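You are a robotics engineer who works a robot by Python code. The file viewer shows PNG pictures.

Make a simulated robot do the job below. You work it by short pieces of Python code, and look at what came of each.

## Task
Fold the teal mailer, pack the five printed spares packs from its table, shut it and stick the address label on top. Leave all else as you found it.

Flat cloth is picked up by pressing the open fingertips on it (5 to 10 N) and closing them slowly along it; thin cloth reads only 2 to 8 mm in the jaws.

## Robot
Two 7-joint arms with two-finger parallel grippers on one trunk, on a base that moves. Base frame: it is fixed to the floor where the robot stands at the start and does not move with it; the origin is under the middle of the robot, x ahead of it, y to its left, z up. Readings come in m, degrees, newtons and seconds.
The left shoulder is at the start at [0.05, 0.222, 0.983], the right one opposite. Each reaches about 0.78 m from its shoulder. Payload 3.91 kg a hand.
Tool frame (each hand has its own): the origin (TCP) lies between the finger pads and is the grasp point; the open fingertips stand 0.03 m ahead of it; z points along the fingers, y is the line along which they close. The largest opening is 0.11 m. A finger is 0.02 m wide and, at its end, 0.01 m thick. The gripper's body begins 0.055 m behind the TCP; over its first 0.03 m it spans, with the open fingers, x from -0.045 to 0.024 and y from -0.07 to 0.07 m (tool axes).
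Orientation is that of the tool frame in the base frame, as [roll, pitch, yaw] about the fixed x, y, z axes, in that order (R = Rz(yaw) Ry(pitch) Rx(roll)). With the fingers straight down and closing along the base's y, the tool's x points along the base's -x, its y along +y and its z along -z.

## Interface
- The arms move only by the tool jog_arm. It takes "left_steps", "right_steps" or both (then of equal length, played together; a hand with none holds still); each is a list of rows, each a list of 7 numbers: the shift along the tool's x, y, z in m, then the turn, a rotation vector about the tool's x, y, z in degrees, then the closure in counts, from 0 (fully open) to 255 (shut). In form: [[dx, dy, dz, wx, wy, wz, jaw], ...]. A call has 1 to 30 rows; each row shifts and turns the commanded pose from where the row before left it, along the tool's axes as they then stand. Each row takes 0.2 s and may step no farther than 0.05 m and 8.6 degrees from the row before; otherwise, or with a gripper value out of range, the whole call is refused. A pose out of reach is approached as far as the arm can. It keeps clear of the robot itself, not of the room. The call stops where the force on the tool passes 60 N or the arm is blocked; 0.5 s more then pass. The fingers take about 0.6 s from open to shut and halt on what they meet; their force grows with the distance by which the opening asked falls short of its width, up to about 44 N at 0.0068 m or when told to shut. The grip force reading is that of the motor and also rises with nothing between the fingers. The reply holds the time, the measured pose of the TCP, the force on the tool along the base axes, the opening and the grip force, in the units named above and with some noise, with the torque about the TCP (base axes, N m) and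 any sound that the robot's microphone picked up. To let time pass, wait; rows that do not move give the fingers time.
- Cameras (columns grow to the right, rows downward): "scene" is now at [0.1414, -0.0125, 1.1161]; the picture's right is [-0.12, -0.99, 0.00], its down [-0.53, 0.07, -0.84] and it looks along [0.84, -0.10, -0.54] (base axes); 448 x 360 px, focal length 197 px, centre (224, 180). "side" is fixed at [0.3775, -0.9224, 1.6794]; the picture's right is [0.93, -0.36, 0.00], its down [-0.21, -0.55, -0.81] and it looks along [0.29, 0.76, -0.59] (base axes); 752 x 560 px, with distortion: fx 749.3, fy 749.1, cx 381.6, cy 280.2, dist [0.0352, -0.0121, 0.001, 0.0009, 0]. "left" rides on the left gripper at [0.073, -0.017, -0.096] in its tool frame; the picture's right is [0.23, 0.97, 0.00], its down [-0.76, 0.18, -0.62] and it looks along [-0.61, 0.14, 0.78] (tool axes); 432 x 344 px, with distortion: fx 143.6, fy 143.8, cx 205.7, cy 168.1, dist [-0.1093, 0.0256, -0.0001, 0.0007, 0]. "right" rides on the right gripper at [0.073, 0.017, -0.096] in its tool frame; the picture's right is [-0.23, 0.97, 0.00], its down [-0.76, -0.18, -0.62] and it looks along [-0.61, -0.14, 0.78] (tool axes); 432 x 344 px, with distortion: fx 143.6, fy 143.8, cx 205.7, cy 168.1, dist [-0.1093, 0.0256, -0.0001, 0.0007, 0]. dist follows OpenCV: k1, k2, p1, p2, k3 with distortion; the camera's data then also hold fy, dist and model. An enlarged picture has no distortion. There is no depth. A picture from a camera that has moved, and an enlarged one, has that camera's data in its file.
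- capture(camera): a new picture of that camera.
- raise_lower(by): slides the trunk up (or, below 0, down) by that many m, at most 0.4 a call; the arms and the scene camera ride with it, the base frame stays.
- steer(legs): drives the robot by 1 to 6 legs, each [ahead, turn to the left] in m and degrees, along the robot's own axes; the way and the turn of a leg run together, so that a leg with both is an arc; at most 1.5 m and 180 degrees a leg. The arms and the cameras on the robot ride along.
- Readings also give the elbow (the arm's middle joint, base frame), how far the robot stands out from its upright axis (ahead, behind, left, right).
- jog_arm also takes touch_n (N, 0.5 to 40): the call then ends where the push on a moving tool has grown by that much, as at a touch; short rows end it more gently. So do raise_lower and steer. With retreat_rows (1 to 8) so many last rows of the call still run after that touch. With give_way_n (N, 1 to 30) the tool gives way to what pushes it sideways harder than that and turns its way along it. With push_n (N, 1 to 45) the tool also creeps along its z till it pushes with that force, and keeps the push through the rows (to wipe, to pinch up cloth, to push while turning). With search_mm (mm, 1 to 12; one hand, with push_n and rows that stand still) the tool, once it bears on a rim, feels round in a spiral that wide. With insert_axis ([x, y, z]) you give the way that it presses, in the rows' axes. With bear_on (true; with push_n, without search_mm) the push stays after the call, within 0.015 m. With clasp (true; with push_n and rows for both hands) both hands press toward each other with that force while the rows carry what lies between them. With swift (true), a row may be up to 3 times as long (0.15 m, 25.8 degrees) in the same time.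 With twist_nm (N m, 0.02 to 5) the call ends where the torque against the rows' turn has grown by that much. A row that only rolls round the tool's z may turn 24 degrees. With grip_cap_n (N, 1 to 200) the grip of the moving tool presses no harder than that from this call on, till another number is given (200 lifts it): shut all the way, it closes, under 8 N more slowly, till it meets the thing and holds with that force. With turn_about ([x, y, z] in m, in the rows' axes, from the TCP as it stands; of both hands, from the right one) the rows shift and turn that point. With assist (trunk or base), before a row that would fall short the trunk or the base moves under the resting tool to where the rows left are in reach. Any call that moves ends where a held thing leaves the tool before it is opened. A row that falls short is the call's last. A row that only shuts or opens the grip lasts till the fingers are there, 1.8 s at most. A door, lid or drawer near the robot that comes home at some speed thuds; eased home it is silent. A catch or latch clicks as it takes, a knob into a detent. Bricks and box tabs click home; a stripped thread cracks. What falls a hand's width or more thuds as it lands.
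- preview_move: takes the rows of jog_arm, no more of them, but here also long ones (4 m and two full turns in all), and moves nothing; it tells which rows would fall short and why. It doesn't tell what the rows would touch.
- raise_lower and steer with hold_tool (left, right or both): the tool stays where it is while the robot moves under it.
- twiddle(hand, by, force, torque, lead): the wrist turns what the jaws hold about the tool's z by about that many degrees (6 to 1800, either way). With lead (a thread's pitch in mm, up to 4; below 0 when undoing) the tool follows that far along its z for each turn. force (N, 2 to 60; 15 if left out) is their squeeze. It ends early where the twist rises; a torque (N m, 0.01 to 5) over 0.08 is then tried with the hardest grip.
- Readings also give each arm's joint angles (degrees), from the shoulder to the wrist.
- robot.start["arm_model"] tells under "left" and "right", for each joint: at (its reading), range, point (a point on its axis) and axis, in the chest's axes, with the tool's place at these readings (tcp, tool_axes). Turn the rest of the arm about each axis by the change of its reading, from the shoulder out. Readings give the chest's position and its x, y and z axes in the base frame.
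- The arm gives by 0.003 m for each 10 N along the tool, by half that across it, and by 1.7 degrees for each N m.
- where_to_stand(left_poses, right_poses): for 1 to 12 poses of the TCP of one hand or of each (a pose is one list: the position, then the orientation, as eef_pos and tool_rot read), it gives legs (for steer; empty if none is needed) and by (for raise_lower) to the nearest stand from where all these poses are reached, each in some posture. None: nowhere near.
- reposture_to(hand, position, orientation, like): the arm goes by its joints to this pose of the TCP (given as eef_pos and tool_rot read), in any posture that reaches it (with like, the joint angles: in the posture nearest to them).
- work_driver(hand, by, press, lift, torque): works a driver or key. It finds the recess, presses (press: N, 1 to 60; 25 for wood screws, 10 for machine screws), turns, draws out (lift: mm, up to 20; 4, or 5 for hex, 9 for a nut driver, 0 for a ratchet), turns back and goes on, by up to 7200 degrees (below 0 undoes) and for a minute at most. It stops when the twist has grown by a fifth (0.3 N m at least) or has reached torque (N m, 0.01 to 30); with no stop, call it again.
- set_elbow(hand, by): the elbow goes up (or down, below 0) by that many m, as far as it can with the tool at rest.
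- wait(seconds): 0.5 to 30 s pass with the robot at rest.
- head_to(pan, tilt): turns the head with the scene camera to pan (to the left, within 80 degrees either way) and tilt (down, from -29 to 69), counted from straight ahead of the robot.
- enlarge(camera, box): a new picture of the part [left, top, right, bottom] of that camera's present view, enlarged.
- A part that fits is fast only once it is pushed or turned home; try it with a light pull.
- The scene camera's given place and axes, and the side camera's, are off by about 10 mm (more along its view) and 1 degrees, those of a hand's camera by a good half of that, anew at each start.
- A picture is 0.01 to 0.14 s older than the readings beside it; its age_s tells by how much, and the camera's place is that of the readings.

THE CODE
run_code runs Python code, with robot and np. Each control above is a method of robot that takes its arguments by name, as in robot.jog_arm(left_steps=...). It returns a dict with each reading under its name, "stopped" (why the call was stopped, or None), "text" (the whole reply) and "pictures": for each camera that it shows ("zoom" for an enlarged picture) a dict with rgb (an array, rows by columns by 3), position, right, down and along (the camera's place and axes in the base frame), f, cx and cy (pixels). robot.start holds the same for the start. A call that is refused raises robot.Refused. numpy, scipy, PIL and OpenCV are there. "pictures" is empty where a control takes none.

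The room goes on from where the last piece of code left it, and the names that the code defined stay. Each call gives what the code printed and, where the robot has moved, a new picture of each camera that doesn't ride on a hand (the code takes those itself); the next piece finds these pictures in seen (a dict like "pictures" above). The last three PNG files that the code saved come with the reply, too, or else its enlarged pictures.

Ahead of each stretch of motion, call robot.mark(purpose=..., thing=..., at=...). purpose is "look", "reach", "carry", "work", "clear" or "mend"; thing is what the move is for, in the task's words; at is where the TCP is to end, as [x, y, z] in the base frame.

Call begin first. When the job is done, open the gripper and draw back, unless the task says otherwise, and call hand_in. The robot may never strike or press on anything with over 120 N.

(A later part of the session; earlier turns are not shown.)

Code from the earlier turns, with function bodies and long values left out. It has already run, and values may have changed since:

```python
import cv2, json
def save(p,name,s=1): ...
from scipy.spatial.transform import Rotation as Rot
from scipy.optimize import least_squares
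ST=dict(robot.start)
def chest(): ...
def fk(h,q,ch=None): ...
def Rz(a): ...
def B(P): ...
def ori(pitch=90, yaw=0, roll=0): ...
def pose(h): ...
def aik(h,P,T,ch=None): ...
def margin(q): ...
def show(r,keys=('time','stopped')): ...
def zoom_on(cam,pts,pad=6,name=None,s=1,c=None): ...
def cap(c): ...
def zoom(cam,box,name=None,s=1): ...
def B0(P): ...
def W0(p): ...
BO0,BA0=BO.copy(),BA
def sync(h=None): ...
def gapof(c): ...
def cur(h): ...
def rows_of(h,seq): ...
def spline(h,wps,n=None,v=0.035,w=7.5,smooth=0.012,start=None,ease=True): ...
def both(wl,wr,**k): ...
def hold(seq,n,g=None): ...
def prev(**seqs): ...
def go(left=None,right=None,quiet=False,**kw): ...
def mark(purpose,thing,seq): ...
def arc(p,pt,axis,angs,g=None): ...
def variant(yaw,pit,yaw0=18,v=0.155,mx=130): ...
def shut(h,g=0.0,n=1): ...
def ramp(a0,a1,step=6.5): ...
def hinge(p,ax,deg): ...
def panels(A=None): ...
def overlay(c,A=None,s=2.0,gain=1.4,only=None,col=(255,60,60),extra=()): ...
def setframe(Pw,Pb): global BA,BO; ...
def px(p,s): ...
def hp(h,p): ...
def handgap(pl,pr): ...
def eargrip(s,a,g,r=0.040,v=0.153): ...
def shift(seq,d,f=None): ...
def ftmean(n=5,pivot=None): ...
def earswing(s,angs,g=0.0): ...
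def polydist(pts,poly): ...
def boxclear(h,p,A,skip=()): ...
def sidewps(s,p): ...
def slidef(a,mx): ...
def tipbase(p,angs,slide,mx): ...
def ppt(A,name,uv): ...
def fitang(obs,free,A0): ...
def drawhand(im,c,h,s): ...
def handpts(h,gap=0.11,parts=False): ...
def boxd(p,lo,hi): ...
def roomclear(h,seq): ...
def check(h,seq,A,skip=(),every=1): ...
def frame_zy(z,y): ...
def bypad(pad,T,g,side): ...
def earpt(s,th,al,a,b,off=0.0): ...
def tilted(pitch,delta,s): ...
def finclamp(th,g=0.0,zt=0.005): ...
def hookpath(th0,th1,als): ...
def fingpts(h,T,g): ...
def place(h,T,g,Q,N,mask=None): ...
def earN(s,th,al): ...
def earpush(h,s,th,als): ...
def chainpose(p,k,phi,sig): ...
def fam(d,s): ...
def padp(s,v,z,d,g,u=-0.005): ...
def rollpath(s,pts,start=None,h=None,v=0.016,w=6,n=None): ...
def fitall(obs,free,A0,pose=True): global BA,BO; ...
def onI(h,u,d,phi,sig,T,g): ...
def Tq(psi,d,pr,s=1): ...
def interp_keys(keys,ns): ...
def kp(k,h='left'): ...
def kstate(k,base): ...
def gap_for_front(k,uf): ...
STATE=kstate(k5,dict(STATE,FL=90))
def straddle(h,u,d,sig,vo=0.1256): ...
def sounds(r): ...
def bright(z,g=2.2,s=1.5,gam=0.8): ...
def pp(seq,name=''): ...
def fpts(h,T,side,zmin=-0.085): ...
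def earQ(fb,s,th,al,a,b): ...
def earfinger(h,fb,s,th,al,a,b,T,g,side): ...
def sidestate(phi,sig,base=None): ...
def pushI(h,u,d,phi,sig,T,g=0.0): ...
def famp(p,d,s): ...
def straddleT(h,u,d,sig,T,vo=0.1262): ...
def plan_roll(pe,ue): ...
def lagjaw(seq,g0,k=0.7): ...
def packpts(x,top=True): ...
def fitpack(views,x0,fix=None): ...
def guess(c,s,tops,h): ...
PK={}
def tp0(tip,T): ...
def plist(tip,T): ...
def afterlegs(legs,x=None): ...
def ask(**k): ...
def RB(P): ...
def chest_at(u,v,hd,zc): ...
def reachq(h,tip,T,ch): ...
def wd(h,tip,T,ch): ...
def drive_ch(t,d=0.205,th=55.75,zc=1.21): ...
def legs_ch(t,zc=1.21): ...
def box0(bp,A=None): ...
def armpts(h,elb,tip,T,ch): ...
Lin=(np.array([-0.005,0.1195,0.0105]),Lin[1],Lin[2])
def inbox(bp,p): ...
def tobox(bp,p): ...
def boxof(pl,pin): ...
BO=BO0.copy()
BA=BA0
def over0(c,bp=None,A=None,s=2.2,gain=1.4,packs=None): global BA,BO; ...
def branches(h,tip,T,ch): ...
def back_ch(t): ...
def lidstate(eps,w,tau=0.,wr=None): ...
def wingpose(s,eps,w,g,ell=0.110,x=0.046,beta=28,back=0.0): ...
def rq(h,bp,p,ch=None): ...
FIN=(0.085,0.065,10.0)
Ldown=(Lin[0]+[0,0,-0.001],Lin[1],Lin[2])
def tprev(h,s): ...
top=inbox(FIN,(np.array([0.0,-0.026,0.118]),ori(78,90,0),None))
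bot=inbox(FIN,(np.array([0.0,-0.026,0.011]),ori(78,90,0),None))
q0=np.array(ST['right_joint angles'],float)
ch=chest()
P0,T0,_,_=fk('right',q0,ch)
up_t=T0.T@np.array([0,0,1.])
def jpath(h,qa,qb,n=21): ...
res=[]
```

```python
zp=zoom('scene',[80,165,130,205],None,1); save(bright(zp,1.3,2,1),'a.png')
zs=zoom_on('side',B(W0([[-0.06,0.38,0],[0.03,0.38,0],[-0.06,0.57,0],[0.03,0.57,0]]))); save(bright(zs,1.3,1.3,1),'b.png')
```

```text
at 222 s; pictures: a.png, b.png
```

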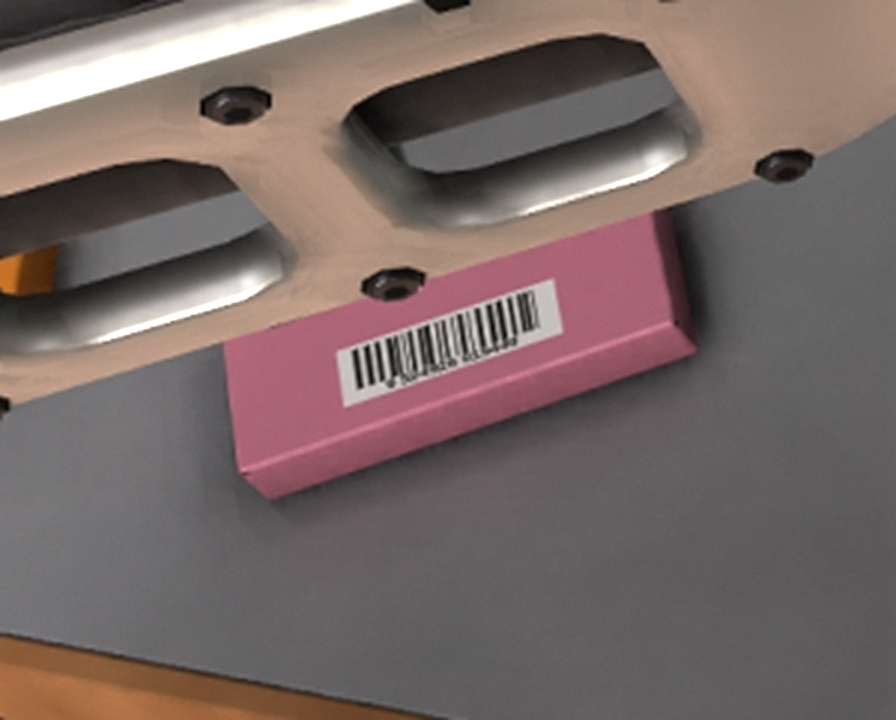

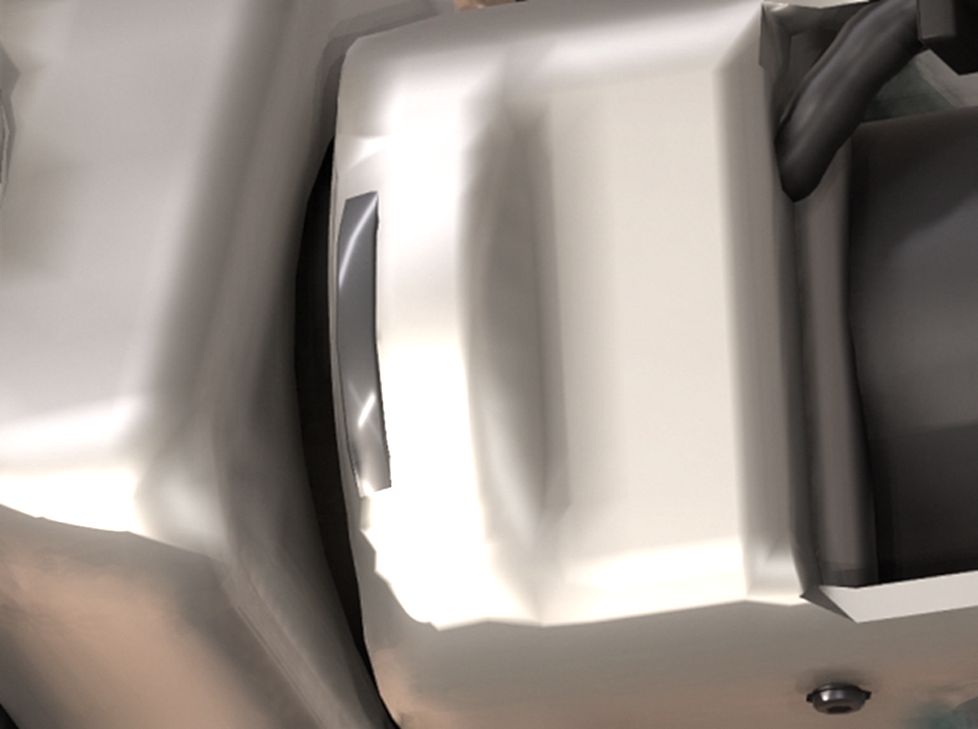

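```python
PK['pink']=k=fitpack([(zp,2,[(240,472),(676,321)],[(270,499),(697,350)])],[-0.018,0.43,116,0.07,0.04,0.009],fix={4:0.04})
TP=ori(84,k[2]-90,0)
sl=spline('left',[inbox(FIN,Ldown)],n=6)
sl+=[inbox(FIN,(Ldown[0],Ldown[1],0.03))]*2
mark('carry','teal mailer',sl)
r=go(left=sl)
s=spline('left',[inbox(FIN,(np.array([-0.025,0.1195,0.108]),Lin[1],0.03)),(np.array([0.0,0.27,0.11]),ori(80,17,0),0.06),(np.array([k[0]-0.004,k[1]-0.005,0.055]),TP,0.092)],v=0.035,smooth=0.008)
print([boxclear('left',tobox(FIN,p),STATE)[0] for p in s],roomclear('left',s))
if 'every row' in prev(left=s):
    mark('reach','EAR TIPS spares pack',[(np.array([k[0],k[1],0.003]),TP,0)])
    r=go(left=s)
BOX=FIN
cl=cap('left'); save(over0(cl),'a.png')
save(over0(cap('scene')),'b.png')
```

```text
[ -0.0179   0.4311 124.7259   0.0693   0.04     0.0089] res mrad 0.3
t 223.9 stopped None
 l tip [0.0593 0.1826 0.0086] z [ 0.22  0.03 -0.97] F [0.2 0.6 0.8] M [-0.01  0.11 -0.02] gap 0.0302 gf 0.0 q [ 52  26 -74  90  46 -81  60]
 r tip [ 0.1799 -0.2722  0.1151] z [ 0.05  0.2  -0.98] F [ 0.3 -1.5 -0.6] M [-0.03  0.    0.  ] gap 0.0826 gf 19.4 q [-66 135  27  72 -41  50 112]
  * left_mean force: [0.53, 0.22, 1.22]
  * right_mean force: [-0.12, 0.24, -0.32]
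  * left joints allow a turn about the tool's z of: [250.0, -150.0]
  * stops so far: 1, the hardest at 65 N
[0.0094, 0.0094, 0.0107, 0.0205, 0.0242, 0.0438, 0.0673, 0.0922, 0.1169, 0.1283, 0.1477, 0.1596] card 0.087 disp 0.417
preview: every row is in reach
t 227.0 stopped None
 l tip [-0.0213  0.4285  0.0546] z [ 0.09  0.06 -0.99] F [-0.5  0.9 -0.1] M [ 0.06 -0.02  0.05] gap 0.0921 gf 0.0 q [ 46  63 -60  99  65 -80  58]
 r tip [ 0.1798 -0.2722  0.1151] z [ 0.05  0.2  -0.98] F [ 0.1 -0.5 -0.5] M [-0.05  0.01  0.02] gap 0.0826 gf 19.1 q [-66 135  27  72 -41  50 112]
  * left joints allow a turn about the tool's z of: [230.0, -120.0]
  * stops so far: 1, the hardest at 65 N
  ! left off by [ 0.0004  0.0025 -0.0004] 0.5 deg
at 227 s; pictures: scene, side, a.png, b.png
```

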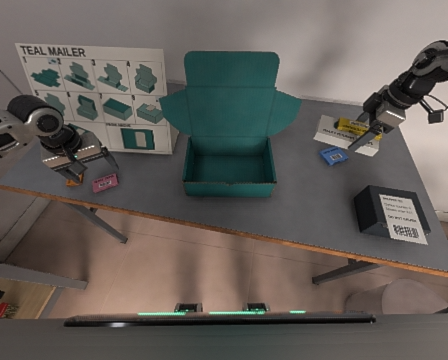

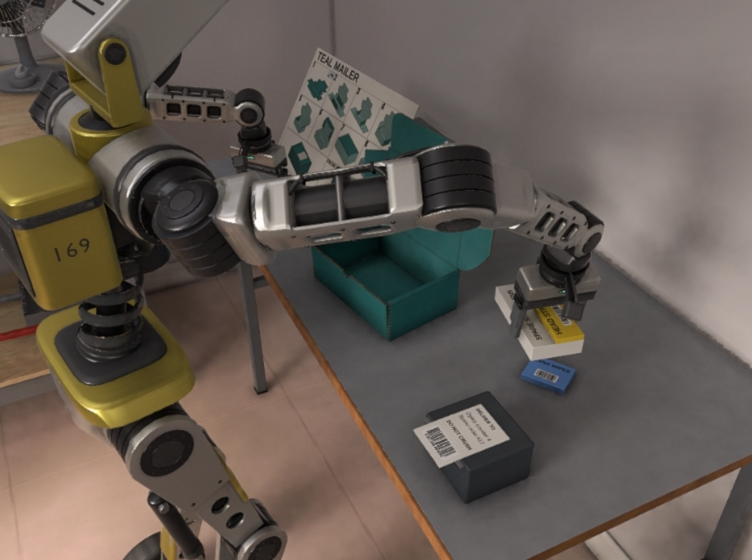

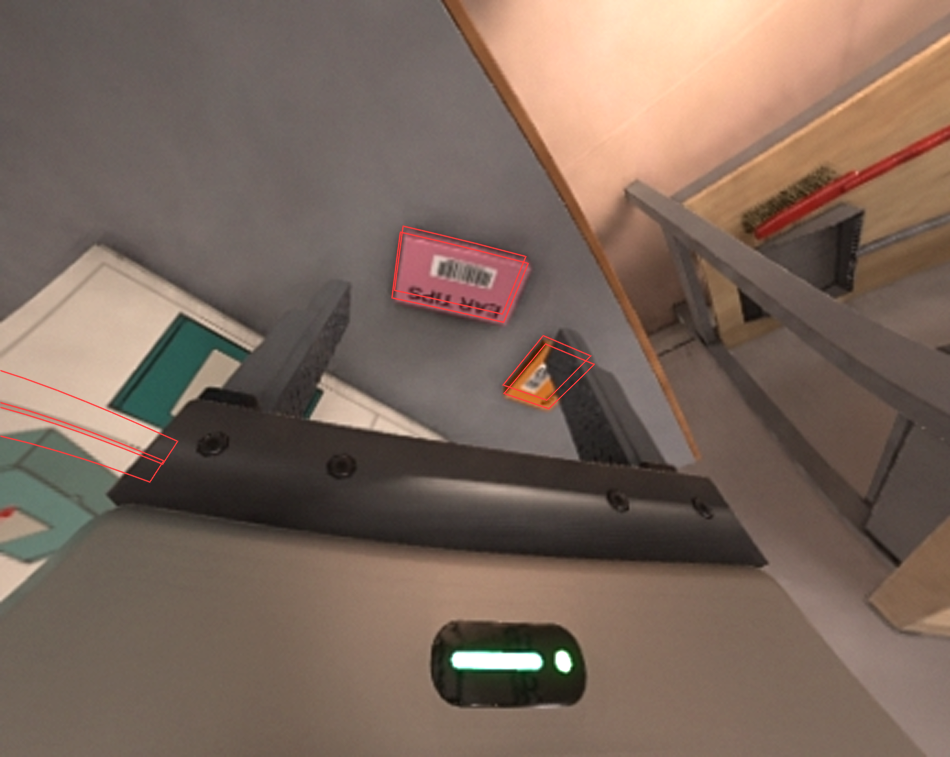

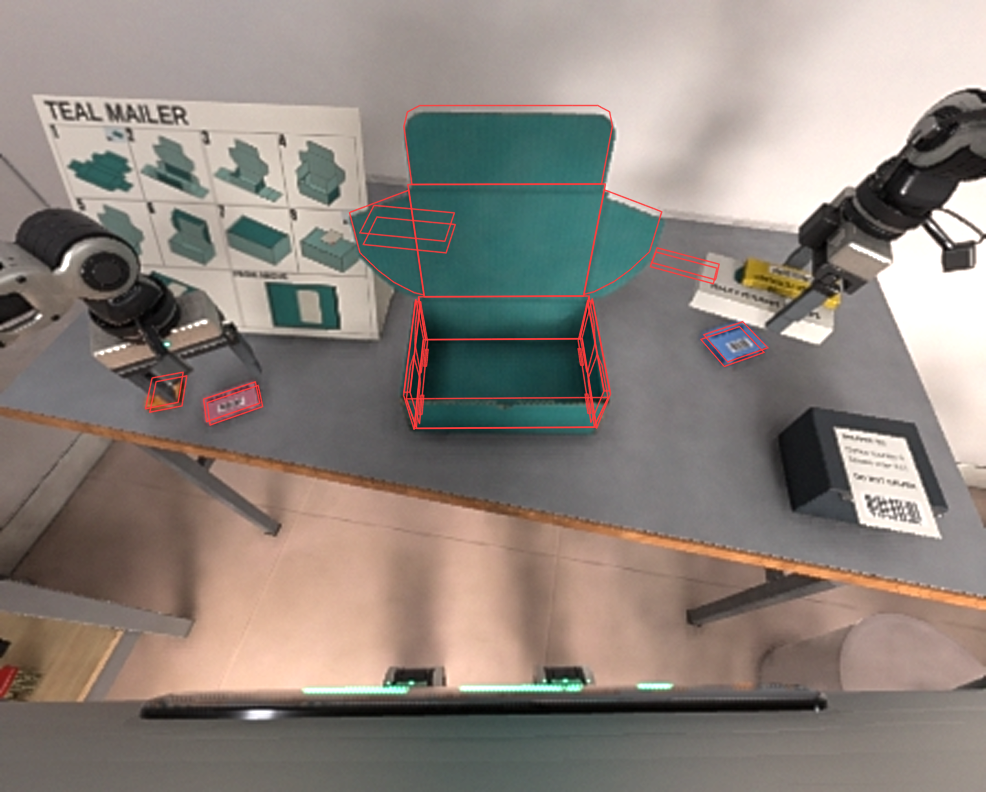

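```python
def setbox(bp):
    global BO,BA
    BO=W0([bp[0],bp[1],0]);BA=BA0+bp[2]
def setB0():
    global BO,BA
    BO=BO0.copy();BA=BA0
z3=zoom('scene',[150,40,310,205],None,1); save(over0(z3,s=2.6,gain=1.6),'a.png')
zc=zoom('scene',[105,112,175,160],None,1); save(bright(zc,1.2,2.2,1),'b.png')
zc2=zoom('scene',[10,35,185,165],None,1); save(bright(zc2,1.2,2.6,1),'c.png')
```

```text
at 227 s; pictures: a.png, b.png, c.png
```

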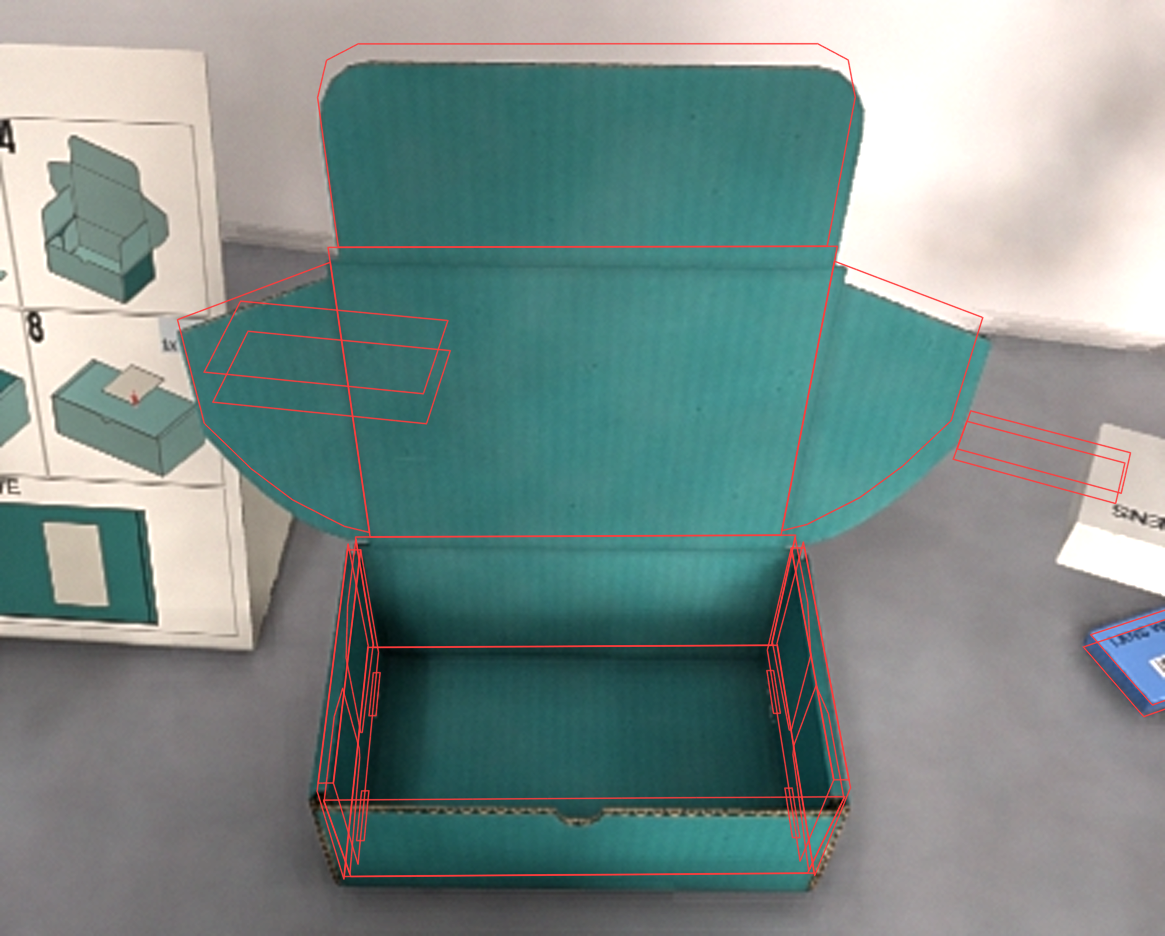

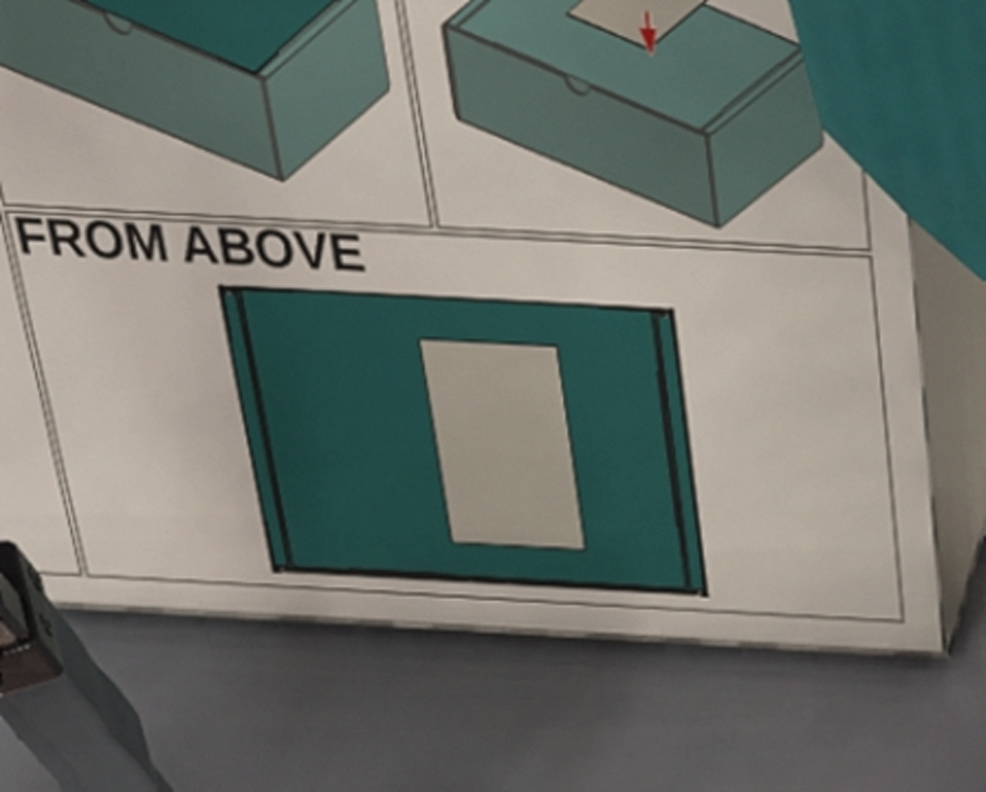

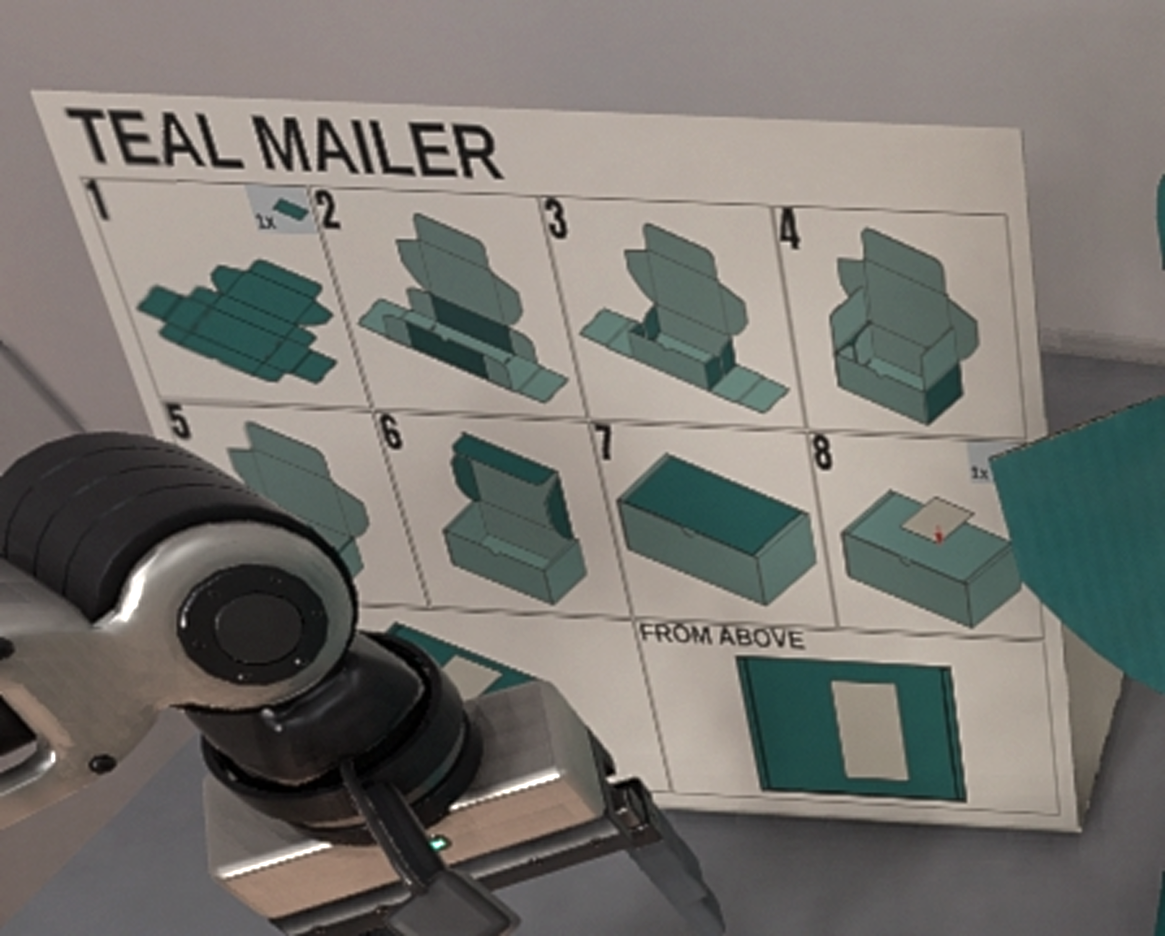

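```python
H=cv2.getPerspectiveTransform(np.float32([(220,286),(674,309),(707,595),(274,571)]),np.float32([(.081,.125),(.081,-.125),(-.081,-.125),(-.081,.125)]))
lc=cv2.perspectiveTransform(np.float32([[(420,339),(557,346),(584,549),(453,542)]]),H)[0]; print(lc.round(4),lc.mean(0).round(4)); LABC=lc.mean(0)
setbox(FIN)
obs=[(z3,2.6,'base',(-.0805,.1235),(337,884)),(z3,2.6,'base',(-.0805,-.1235),(814,888)),(z3,2.6,'F',(-.162,0),(579,809)),(z3,2.6,'OL',(-.0805,.2062),(313,802)),(z3,2.6,'OR',(-.0805,-.2062),(848,803)),
(z3,2.6,'Bk',(.162,.112),(368,543)),(z3,2.6,'Bk',(.162,-.112),(790,548)),(z3,2.6,'WL',(.284,.186),(178,331)),(z3,2.6,'WR',(.284,-.186),(991,339)),(z3,2.6,'lid',(.3165,-.112),(846,268)),(z3,2.6,'tuck',(.3935,0),(591,64))]
A=fitall(obs,['F','Bk','lid','tuck','OL','OR'],dict(STATE,tuck=0)); STATE.update(A)
BOX=(B0(BO)[0],B0(BO)[1],BA-BA0); setB0(); print(BOX)
save(over0(z3,s=2.6,gain=1.6),'a.png')
tg=plist([0.05,-0.32,0.16],ori(78,80,0))
robot.mark(purpose='carry',thing='SPARE SHIELD LENS and HEAD STRAP packs',at=plist(*inbox(BOX,(np.array([0.0,-0.026,0.011]),ori(78,90,0),0))[:2])[:3])
try:
    r=robot.reposture_to(hand='right',position=tg[:3],orientation=tg[3:],like=[14,72,-8,105,-95,93,128]); show(r); sync('right')
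except robot.Refused as e: print('refused',e)
cr=cap('right'); save(bright(cr,1.3,2,1),'b.png')
```

```text
[[ 0.0575  0.0182]
 [ 0.0575 -0.0577]
 [-0.0577 -0.0574]
 [-0.0578  0.0176]] [-0.0001 -0.0198]
{'F': 85.9, 'Bk': 86.3, 'lid': -0.4, 'tuck': 0.7, 'OL': 90.7, 'OR': 90.1} frame [0.0784 0.0645 0.    ] 8.93 res 2.1
(np.float64(0.07837593827630843), np.float64(0.06450683872436815), np.float64(8.929051100445303))
refused it found no way there; nothing moved
at 227 s; pictures: scene, side, a.png, b.png
```

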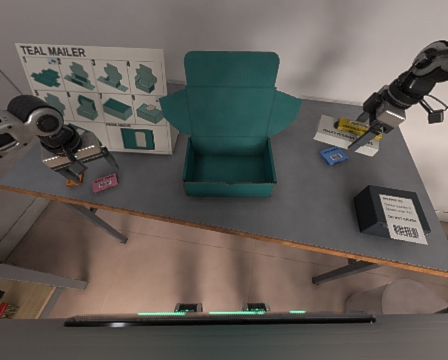

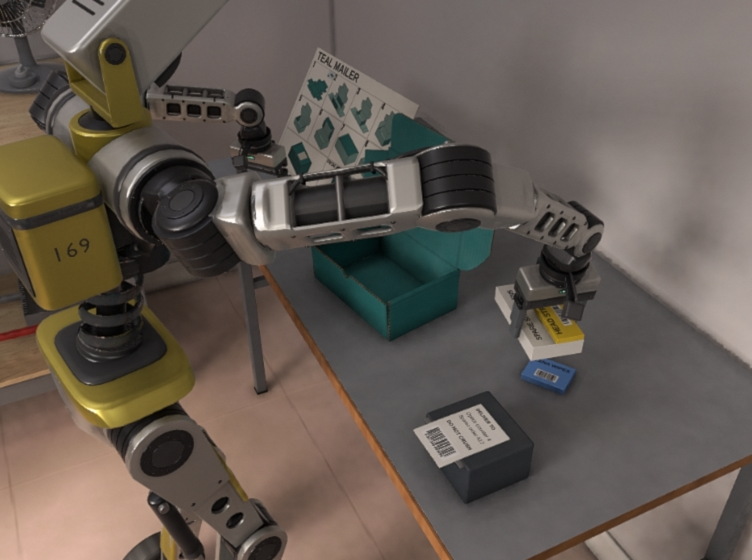

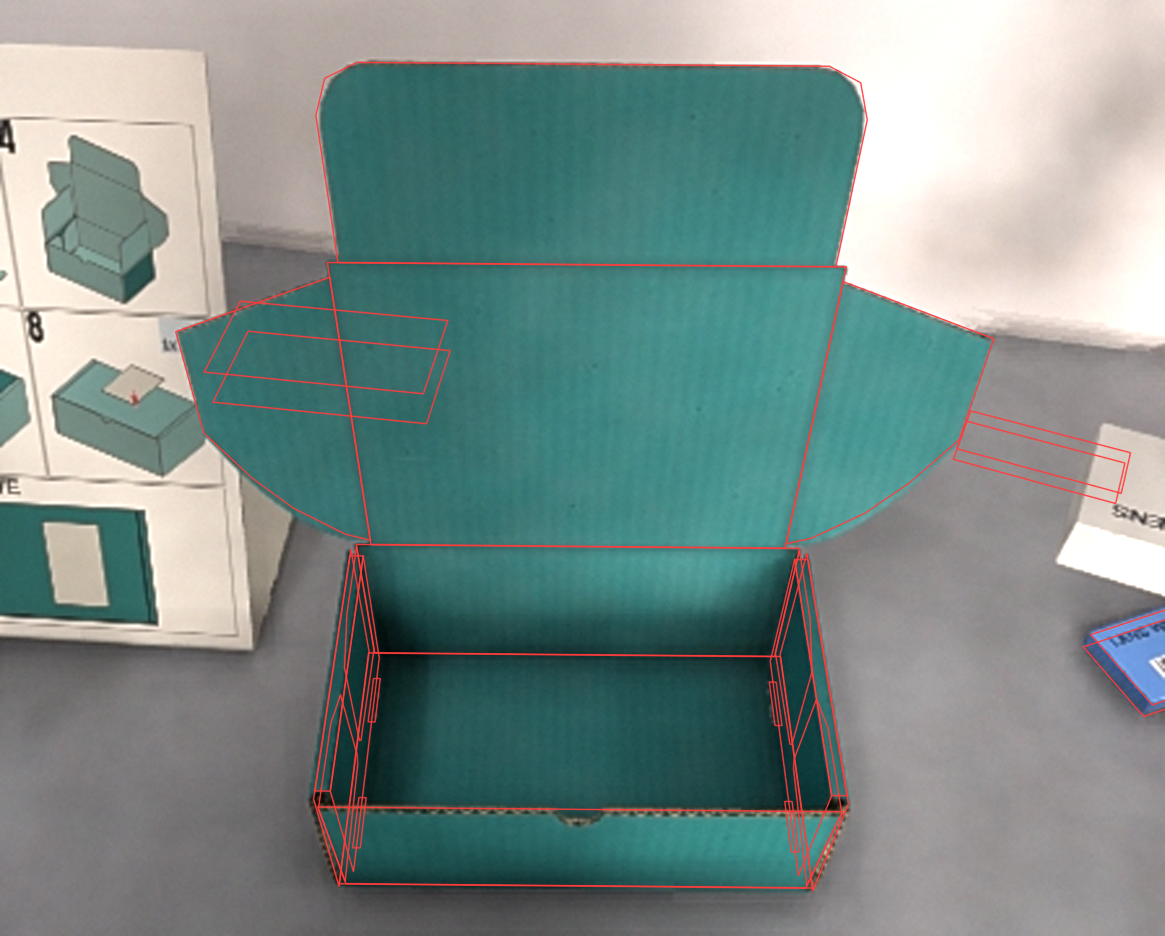

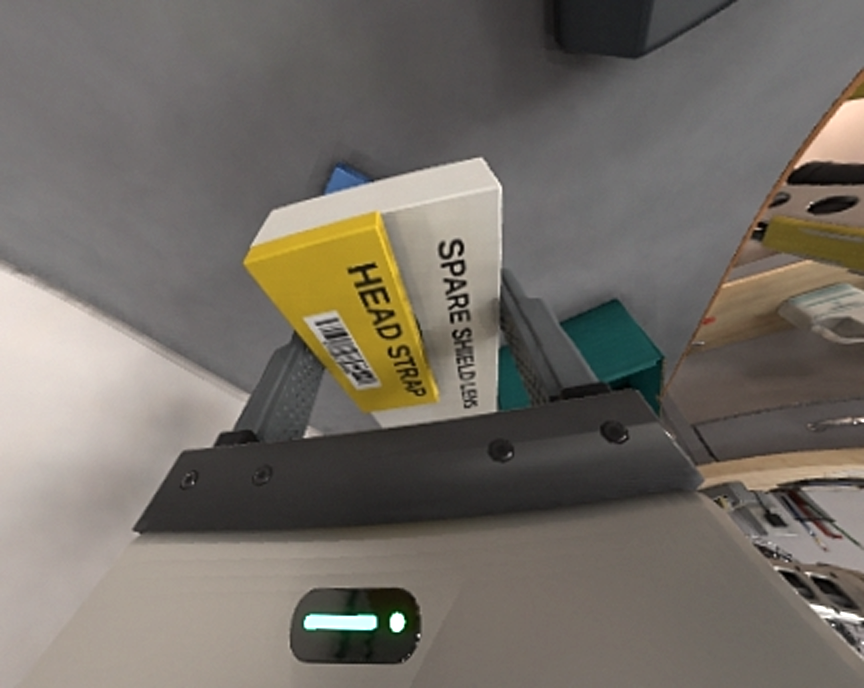

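```python
ch=chest(); Sw=ch[0]+ch[1]@[0.05,-0.2222,0]
Tp_=ori(78,85,0)
def polefit(v,z):
    def f(x):
        q=np.r_[x[0],90,x[1:6]]; P,T,_,_=fk('right',q,ch); Pt,Tt=tp0([x[6],v,z],Tp_)
        return np.r_[(P-Pt)*100,Rot.from_matrix(T.T@Tt).as_rotvec()*10,(x[0]+18)*0.001]
    so=least_squares(f,[-18,10,113,-85,80,125,0.0]); return so.x,so.cost
for v in (-0.24,-0.27,-0.30): print(v,*polefit(v,0.125))
x,_=polefit(-0.27,0.125); POLE=(np.array([x[6],-0.27,0.125]),Tp_,cur('right')[2])
r_=aik('right',*tp0(POLE[0],POLE[1]),ch); Q=r_[0][0]; i=Q[:,1].argmax(); print(Q[i-3:i+4].round())
s=spline('right',[POLE],v=0.03); prev(right=s); print(roomclear('right',s))
```

```text
-0.24 [-18.       1.19   131.1647 -94.2557  67.4451 145.1214  -0.049 ] 3.1056821312092144e-28
-0.27 [-18.       2.6149 122.9802 -90.0437  68.2775 136.2451  -0.0201] 5.541316996216676e-23
-0.3 [-18.       3.476  115.6653 -86.7824  69.2333 128.4216   0.0017] 1.934288248942057e-27
[[-14.  83.   2. 123. -94.  75. 136.]
 [-14.  86.   2. 123. -92.  73. 136.]
 [-15.  88.   1. 123. -91.  70. 136.]
 [166.  89. 178. 123. -90.  67. 136.]
 [164.  87. 179. 123. -88.  65. 136.]
 [163.  84. 178. 123. -87.  62. 136.]
 [162.  81. 177. 123. -85.  59. 136.]]
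preview: every row is in reach
card 0.519 disp 0.052
at 227 s; pictures: scene, side
```

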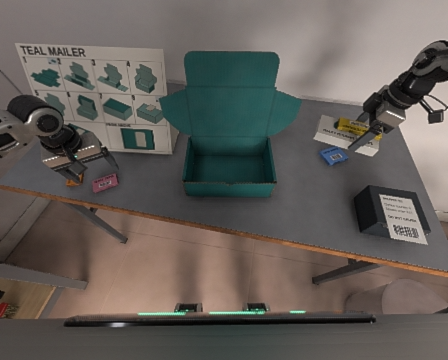

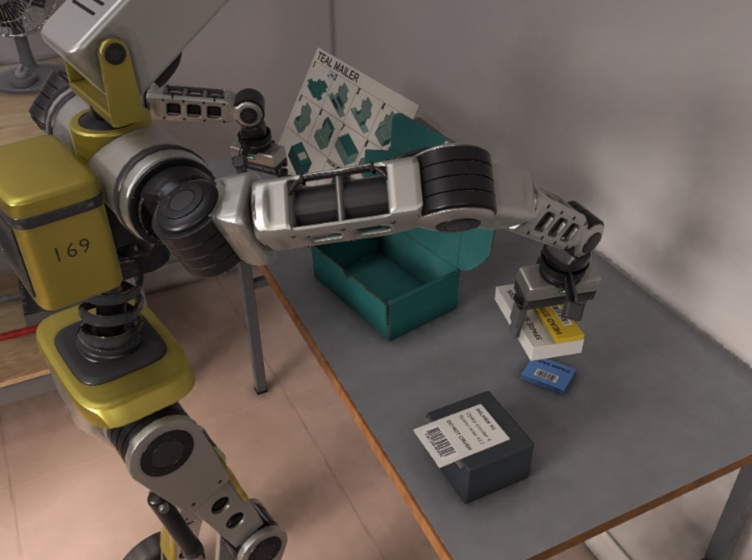

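```python
mark('mend','SPARE SHIELD LENS and HEAD STRAP packs',s)
r=go(right=s); print('elbow',B0(ST['right_elbow']).round(3),ST['chest position'])
P,T=pose('right'); r_=aik('right',P,T,chest()); Q=r_[0][0]; i=Q[:,1].argmax(); print(Q[i-3:i+4].round())
_,_,pts,_=fk('right',np.array(ST['right_joint angles'],float)); print((pts[3]-ST['right_elbow']).round(4))
```

```text
t 229.0 stopped None
 l tip [-0.0215  0.4284  0.0549] z [ 0.09  0.06 -0.99] F [ 0.4 -0.5  0. ] M [ 0.02 -0.02  0.02] gap 0.0921 gf 0.1 q [ 46  63 -60  99  65 -80  58]
 r tip [-0.0216 -0.2693  0.1262] z [ 0.01  0.21 -0.98] F [-0.1 -0.2 -0.9] M [-0.08  0.01  0.  ] gap 0.0826 gf 19.1 q [-24 124 -11 124 -65  34 126]
  * right joints allow a turn about the tool's z of: [90.0, -300.0]
  * stops so far: 1, the hardest at 65 N
  ! right off by [-0.0014  0.0007  0.0012] 0.3 deg
elbow [-0.181 -0.435  0.554] [0.3389, 0.0436, 1.2109]
[[ -18.   83.    7.  123.  -93.   76.  136.]
 [ -22.   86.    9.  123.  -92.   73.  136.]
 [ -35.   88.   21.  123.  -90.   70.  136.]
 [-169.   89.  153.  123.  -89.   68.  136.]
 [ 172.   86.  170.  123.  -88.   65.  136.]
 [ 168.   84.  173.  123.  -86.   62.  136.]
 [ 166.   81.  174.  123.  -85.   60.  135.]]
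[-0.0012  0.0009 -0.0015]
at 229 s; pictures: scene, side
```

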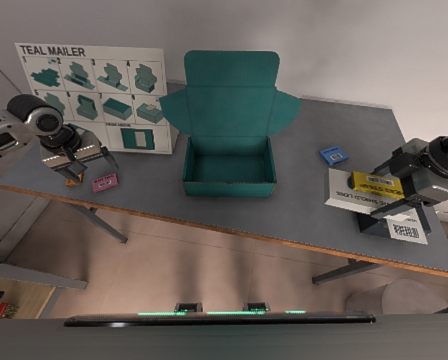

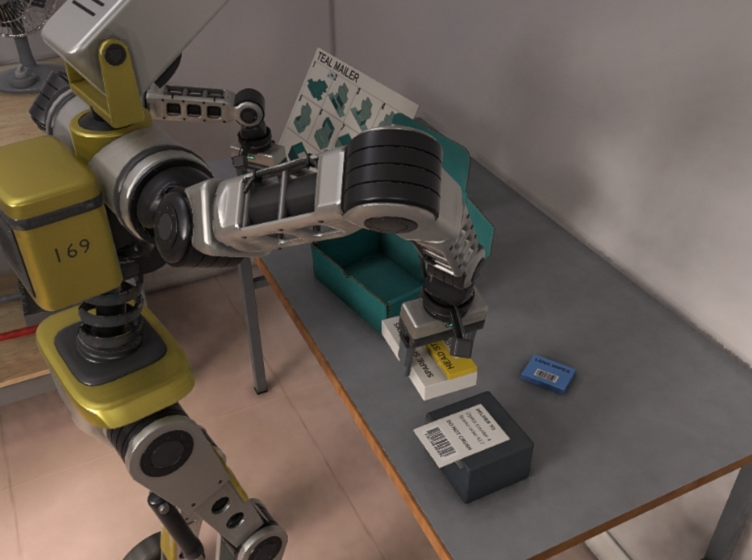

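```python
r=robot.set_elbow(hand='right',by=-0.24); show(r); print('elbow',B0(ST['right_elbow']).round(3))
top=inbox(BOX,(np.array([0.0,-0.026,0.12]),ori(78,90,0),None)); bot=inbox(BOX,(np.array([0.0,-0.026,0.011]),ori(78,90,0),None))
via=inbox(BOX,(np.array([-0.005,-0.17,0.122]),ori(78,88,0),None))
s=spline('right',[via,top,bot],v=0.03,smooth=0.008); print(tprev('right',s))
```

```text
t 230.5 stopped None
 l tip [-0.0223  0.4275  0.0557] z [ 0.09  0.06 -0.99] F [ 0.4 -1.2  0.2] M [ 0.04 -0.05 -0.03] gap 0.0921 gf 0.0 q [ 48  63 -62  99  65 -79  58]
 r tip [-0.0206 -0.2691  0.1261] z [ 0.01  0.21 -0.98] F [-0.8 -0.  -0.2] M [-0.01 -0.02  0.01] gap 0.0826 gf 18.8 q [ -4  91 -12 123 -89  67 136]
  * right hand out of reach, approached as far as the arm can: row 1
  * stops so far: 1, the hardest at 65 N
elbow [-0.24  -0.494  0.416]
every row is in reach
at 231 s; pictures: scene, side
```

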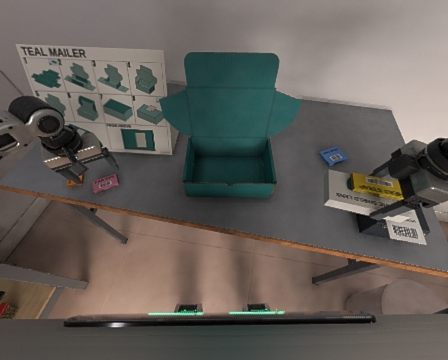

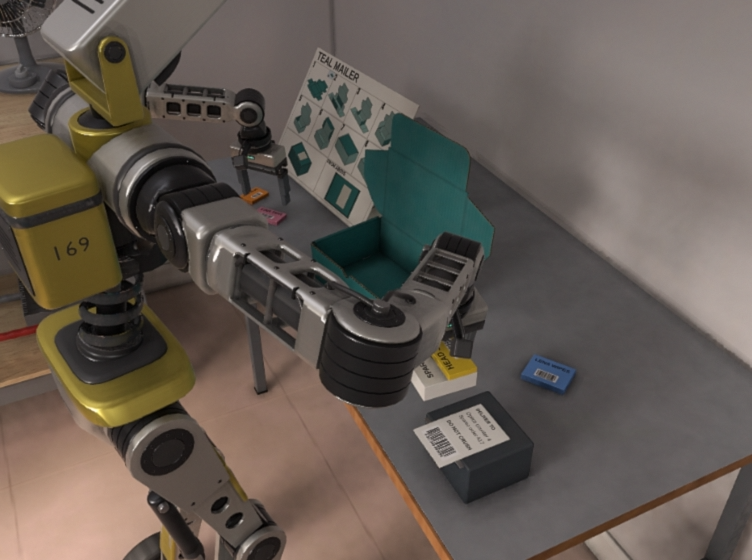

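```python
top2=inbox(BOX,(np.array([0.0,-0.026,0.10]),ori(78,90,0),None))
i_top=int(np.argmax([p[0][2]<0.105 for p in s])); print(len(s),i_top,s[i_top-1][0],tobox(BOX,s[i_top-1])[0])
print([boxclear('right',tobox(BOX,p),STATE)[0] for p in s])
k=PK['pink']; gp=(np.array([k[0]+0.0005,k[1]+0.0003,0.0032]),TP,0.092)
sl=spline('left',[gp],n=5)+[(gp[0],TP,0.074),(gp[0],TP,0.0655),(gp[0],TP,0.0655)]
mark('carry','SPARE SHIELD LENS and HEAD STRAP packs',s)
r=go(right=s[:i_top],left=sl)
srest=s[i_top:]
print(tprev('right',srest))
save(over0(cap('right')),'a.png'); save(over0(cap('left')),'b.png')
```

```text
17 13 [0.0825 0.0383 0.1107] [-0.     -0.0266  0.1107]
[0.1855, 0.1637, 0.1415, 0.1176, 0.0895, 0.0626, 0.04, 0.0266, 0.0253, 0.0243, 0.0232, 0.0219, 0.0203, 0.0183, 0.0162, 0.0142, 0.0059]
t 233.7 stopped None
 l tip [-0.0158  0.4331  0.0022] z [ 0.09  0.06 -0.99] F [ 0.5 -1.  -0.5] M [-0.01  0.01  0.03] gap 0.0683 gf 17.0 q [ 43  58 -63  91  62 -73  56]
 r tip [0.0818 0.0378 0.1132] z [-0.03  0.2  -0.98] F [ 0.6  1.4 -1.3] M [-0.02  0.01  0.01] gap 0.0826 gf 19.0 q [  51   17  -50   87 -123  100  142]
  * left joints allow a turn about the tool's z of: [230.0, -120.0]
  * right joints allow a turn about the tool's z of: [40.0, -320.0]
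  * stops so far: 1, the hardest at 65 N
  ! left off by [ 0.0015  0.0017 -0.001 ] 0.3 deg
  ! right off by [-0.0008 -0.0005  0.0025] 0.2 deg
every row is in reach
at 234 s; pictures: scene, side, a.png, b.png
```

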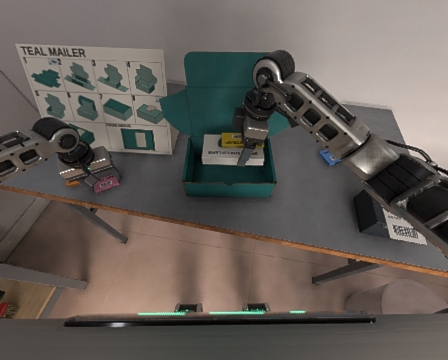

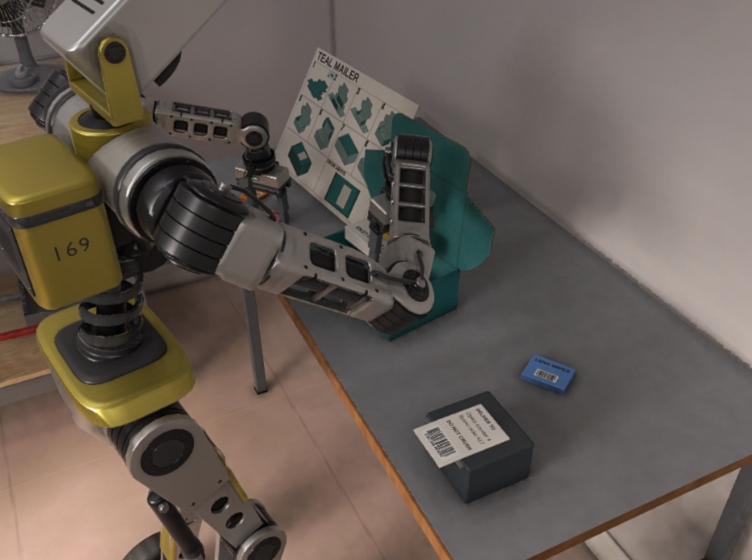

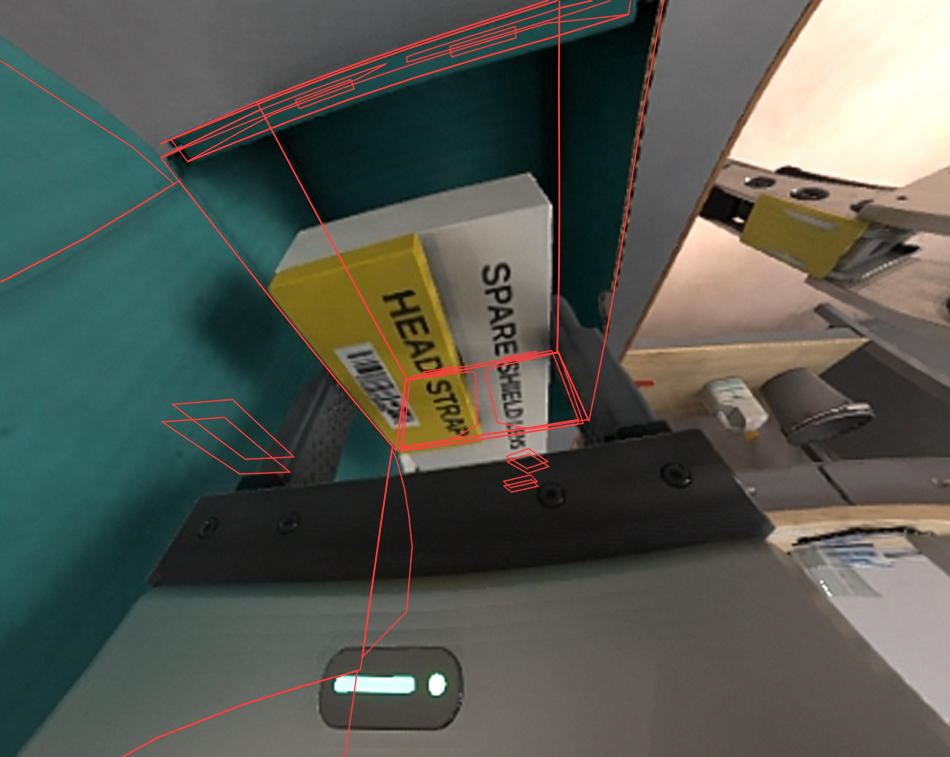

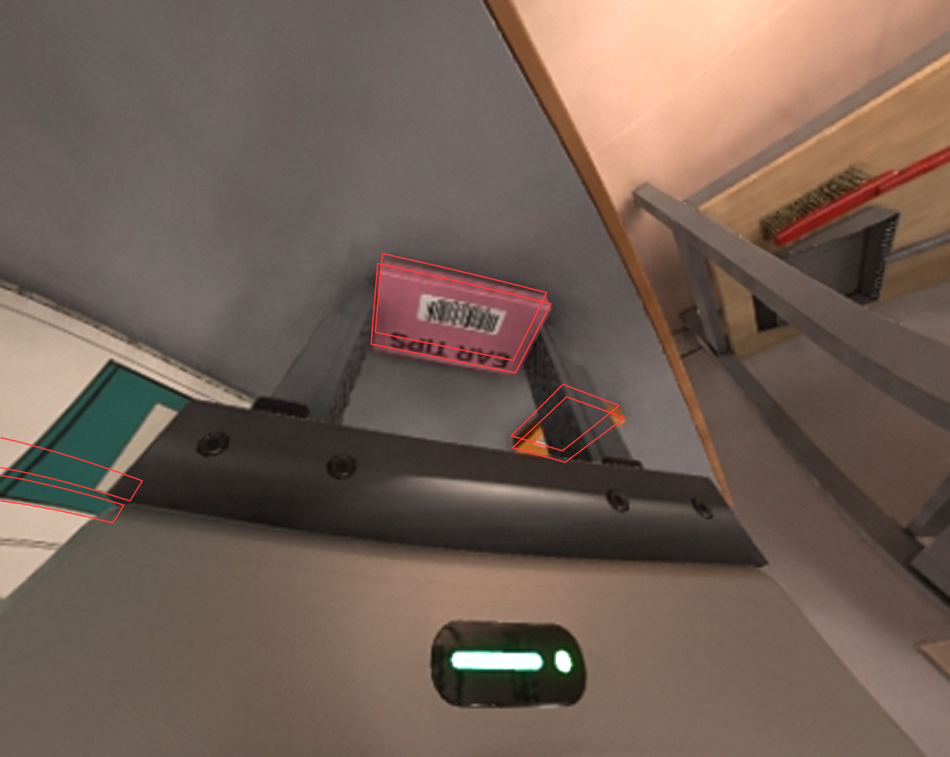

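```python
T90=ori(78,90,0)
s1=spline('right',[inbox(BOX,(np.array([0.0,-0.026,0.018]),T90,None))],n=5)
s2=spline('right',[inbox(BOX,(np.array([0.0,-0.026,0.0098]),T90,None))],start=s1[-1],n=2)
r=go(right=s1,quiet=True); r=go(right=s2,touch_n=4)
c0=cur('right')
mark('clear','SPARE SHIELD LENS pack',[inbox(BOX,(np.array([0.0,-0.05,0.12]),T90,0))])
r=go(right=[(c0[0],c0[1],0.097)]*2,quiet=True)
s=spline('right',[inbox(BOX,(np.array([-0.001,-0.03,0.06]),T90,None))],n=3)
r=go(right=s)
cr=cap('right'); save(over0(cr,packs={'b':PK['blue']}),'a.png'); print('elbow',B0(ST['right_elbow']).round(3))
```

```text
t 236.1 stopped None
 l tip [-0.0159  0.4332  0.0022] z [ 0.09  0.06 -0.99] F [ 0.8  0.9 -0.6] M [0.05 0.01 0.02] gap 0.0683 gf 17.9 q [ 43  58 -63  91  62 -73  56]
 r tip [0.0831 0.0388 0.01  ] z [-0.03  0.2  -0.98] F [ 0.6 -0.8  1.6] M [-0.18  0.09  0.01] gap 0.0826 gf 19.1 q [  44   16  -54   77 -129   87  136]
  * right joints allow a turn about the tool's z of: [50.0, -310.0]
  * stops so far: 1, the hardest at 65 N
t 237.9 stopped None
 l tip [-0.0159  0.433   0.0022] z [ 0.09  0.06 -0.99] F [ 0.4 -0.3 -0.7] M [ 0.01  0.02 -0.02] gap 0.0683 gf 17.3 q [ 44  59 -63  91  62 -73  56]
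 r tip [0.0813 0.034  0.0602] z [-0.03  0.21 -0.98] F [0.3 0.2 0.4] M [ 0.    0.03 -0.03] gap 0.0966 gf 0.1 q [  47   18  -51   84 -126   94  139]
  * right joints allow a turn about the tool's z of: [50.0, -320.0]
  * stops so far: 1, the hardest at 65 N
elbow [-0.082 -0.241  0.225]
at 238 s; pictures: scene, side, a.png
```

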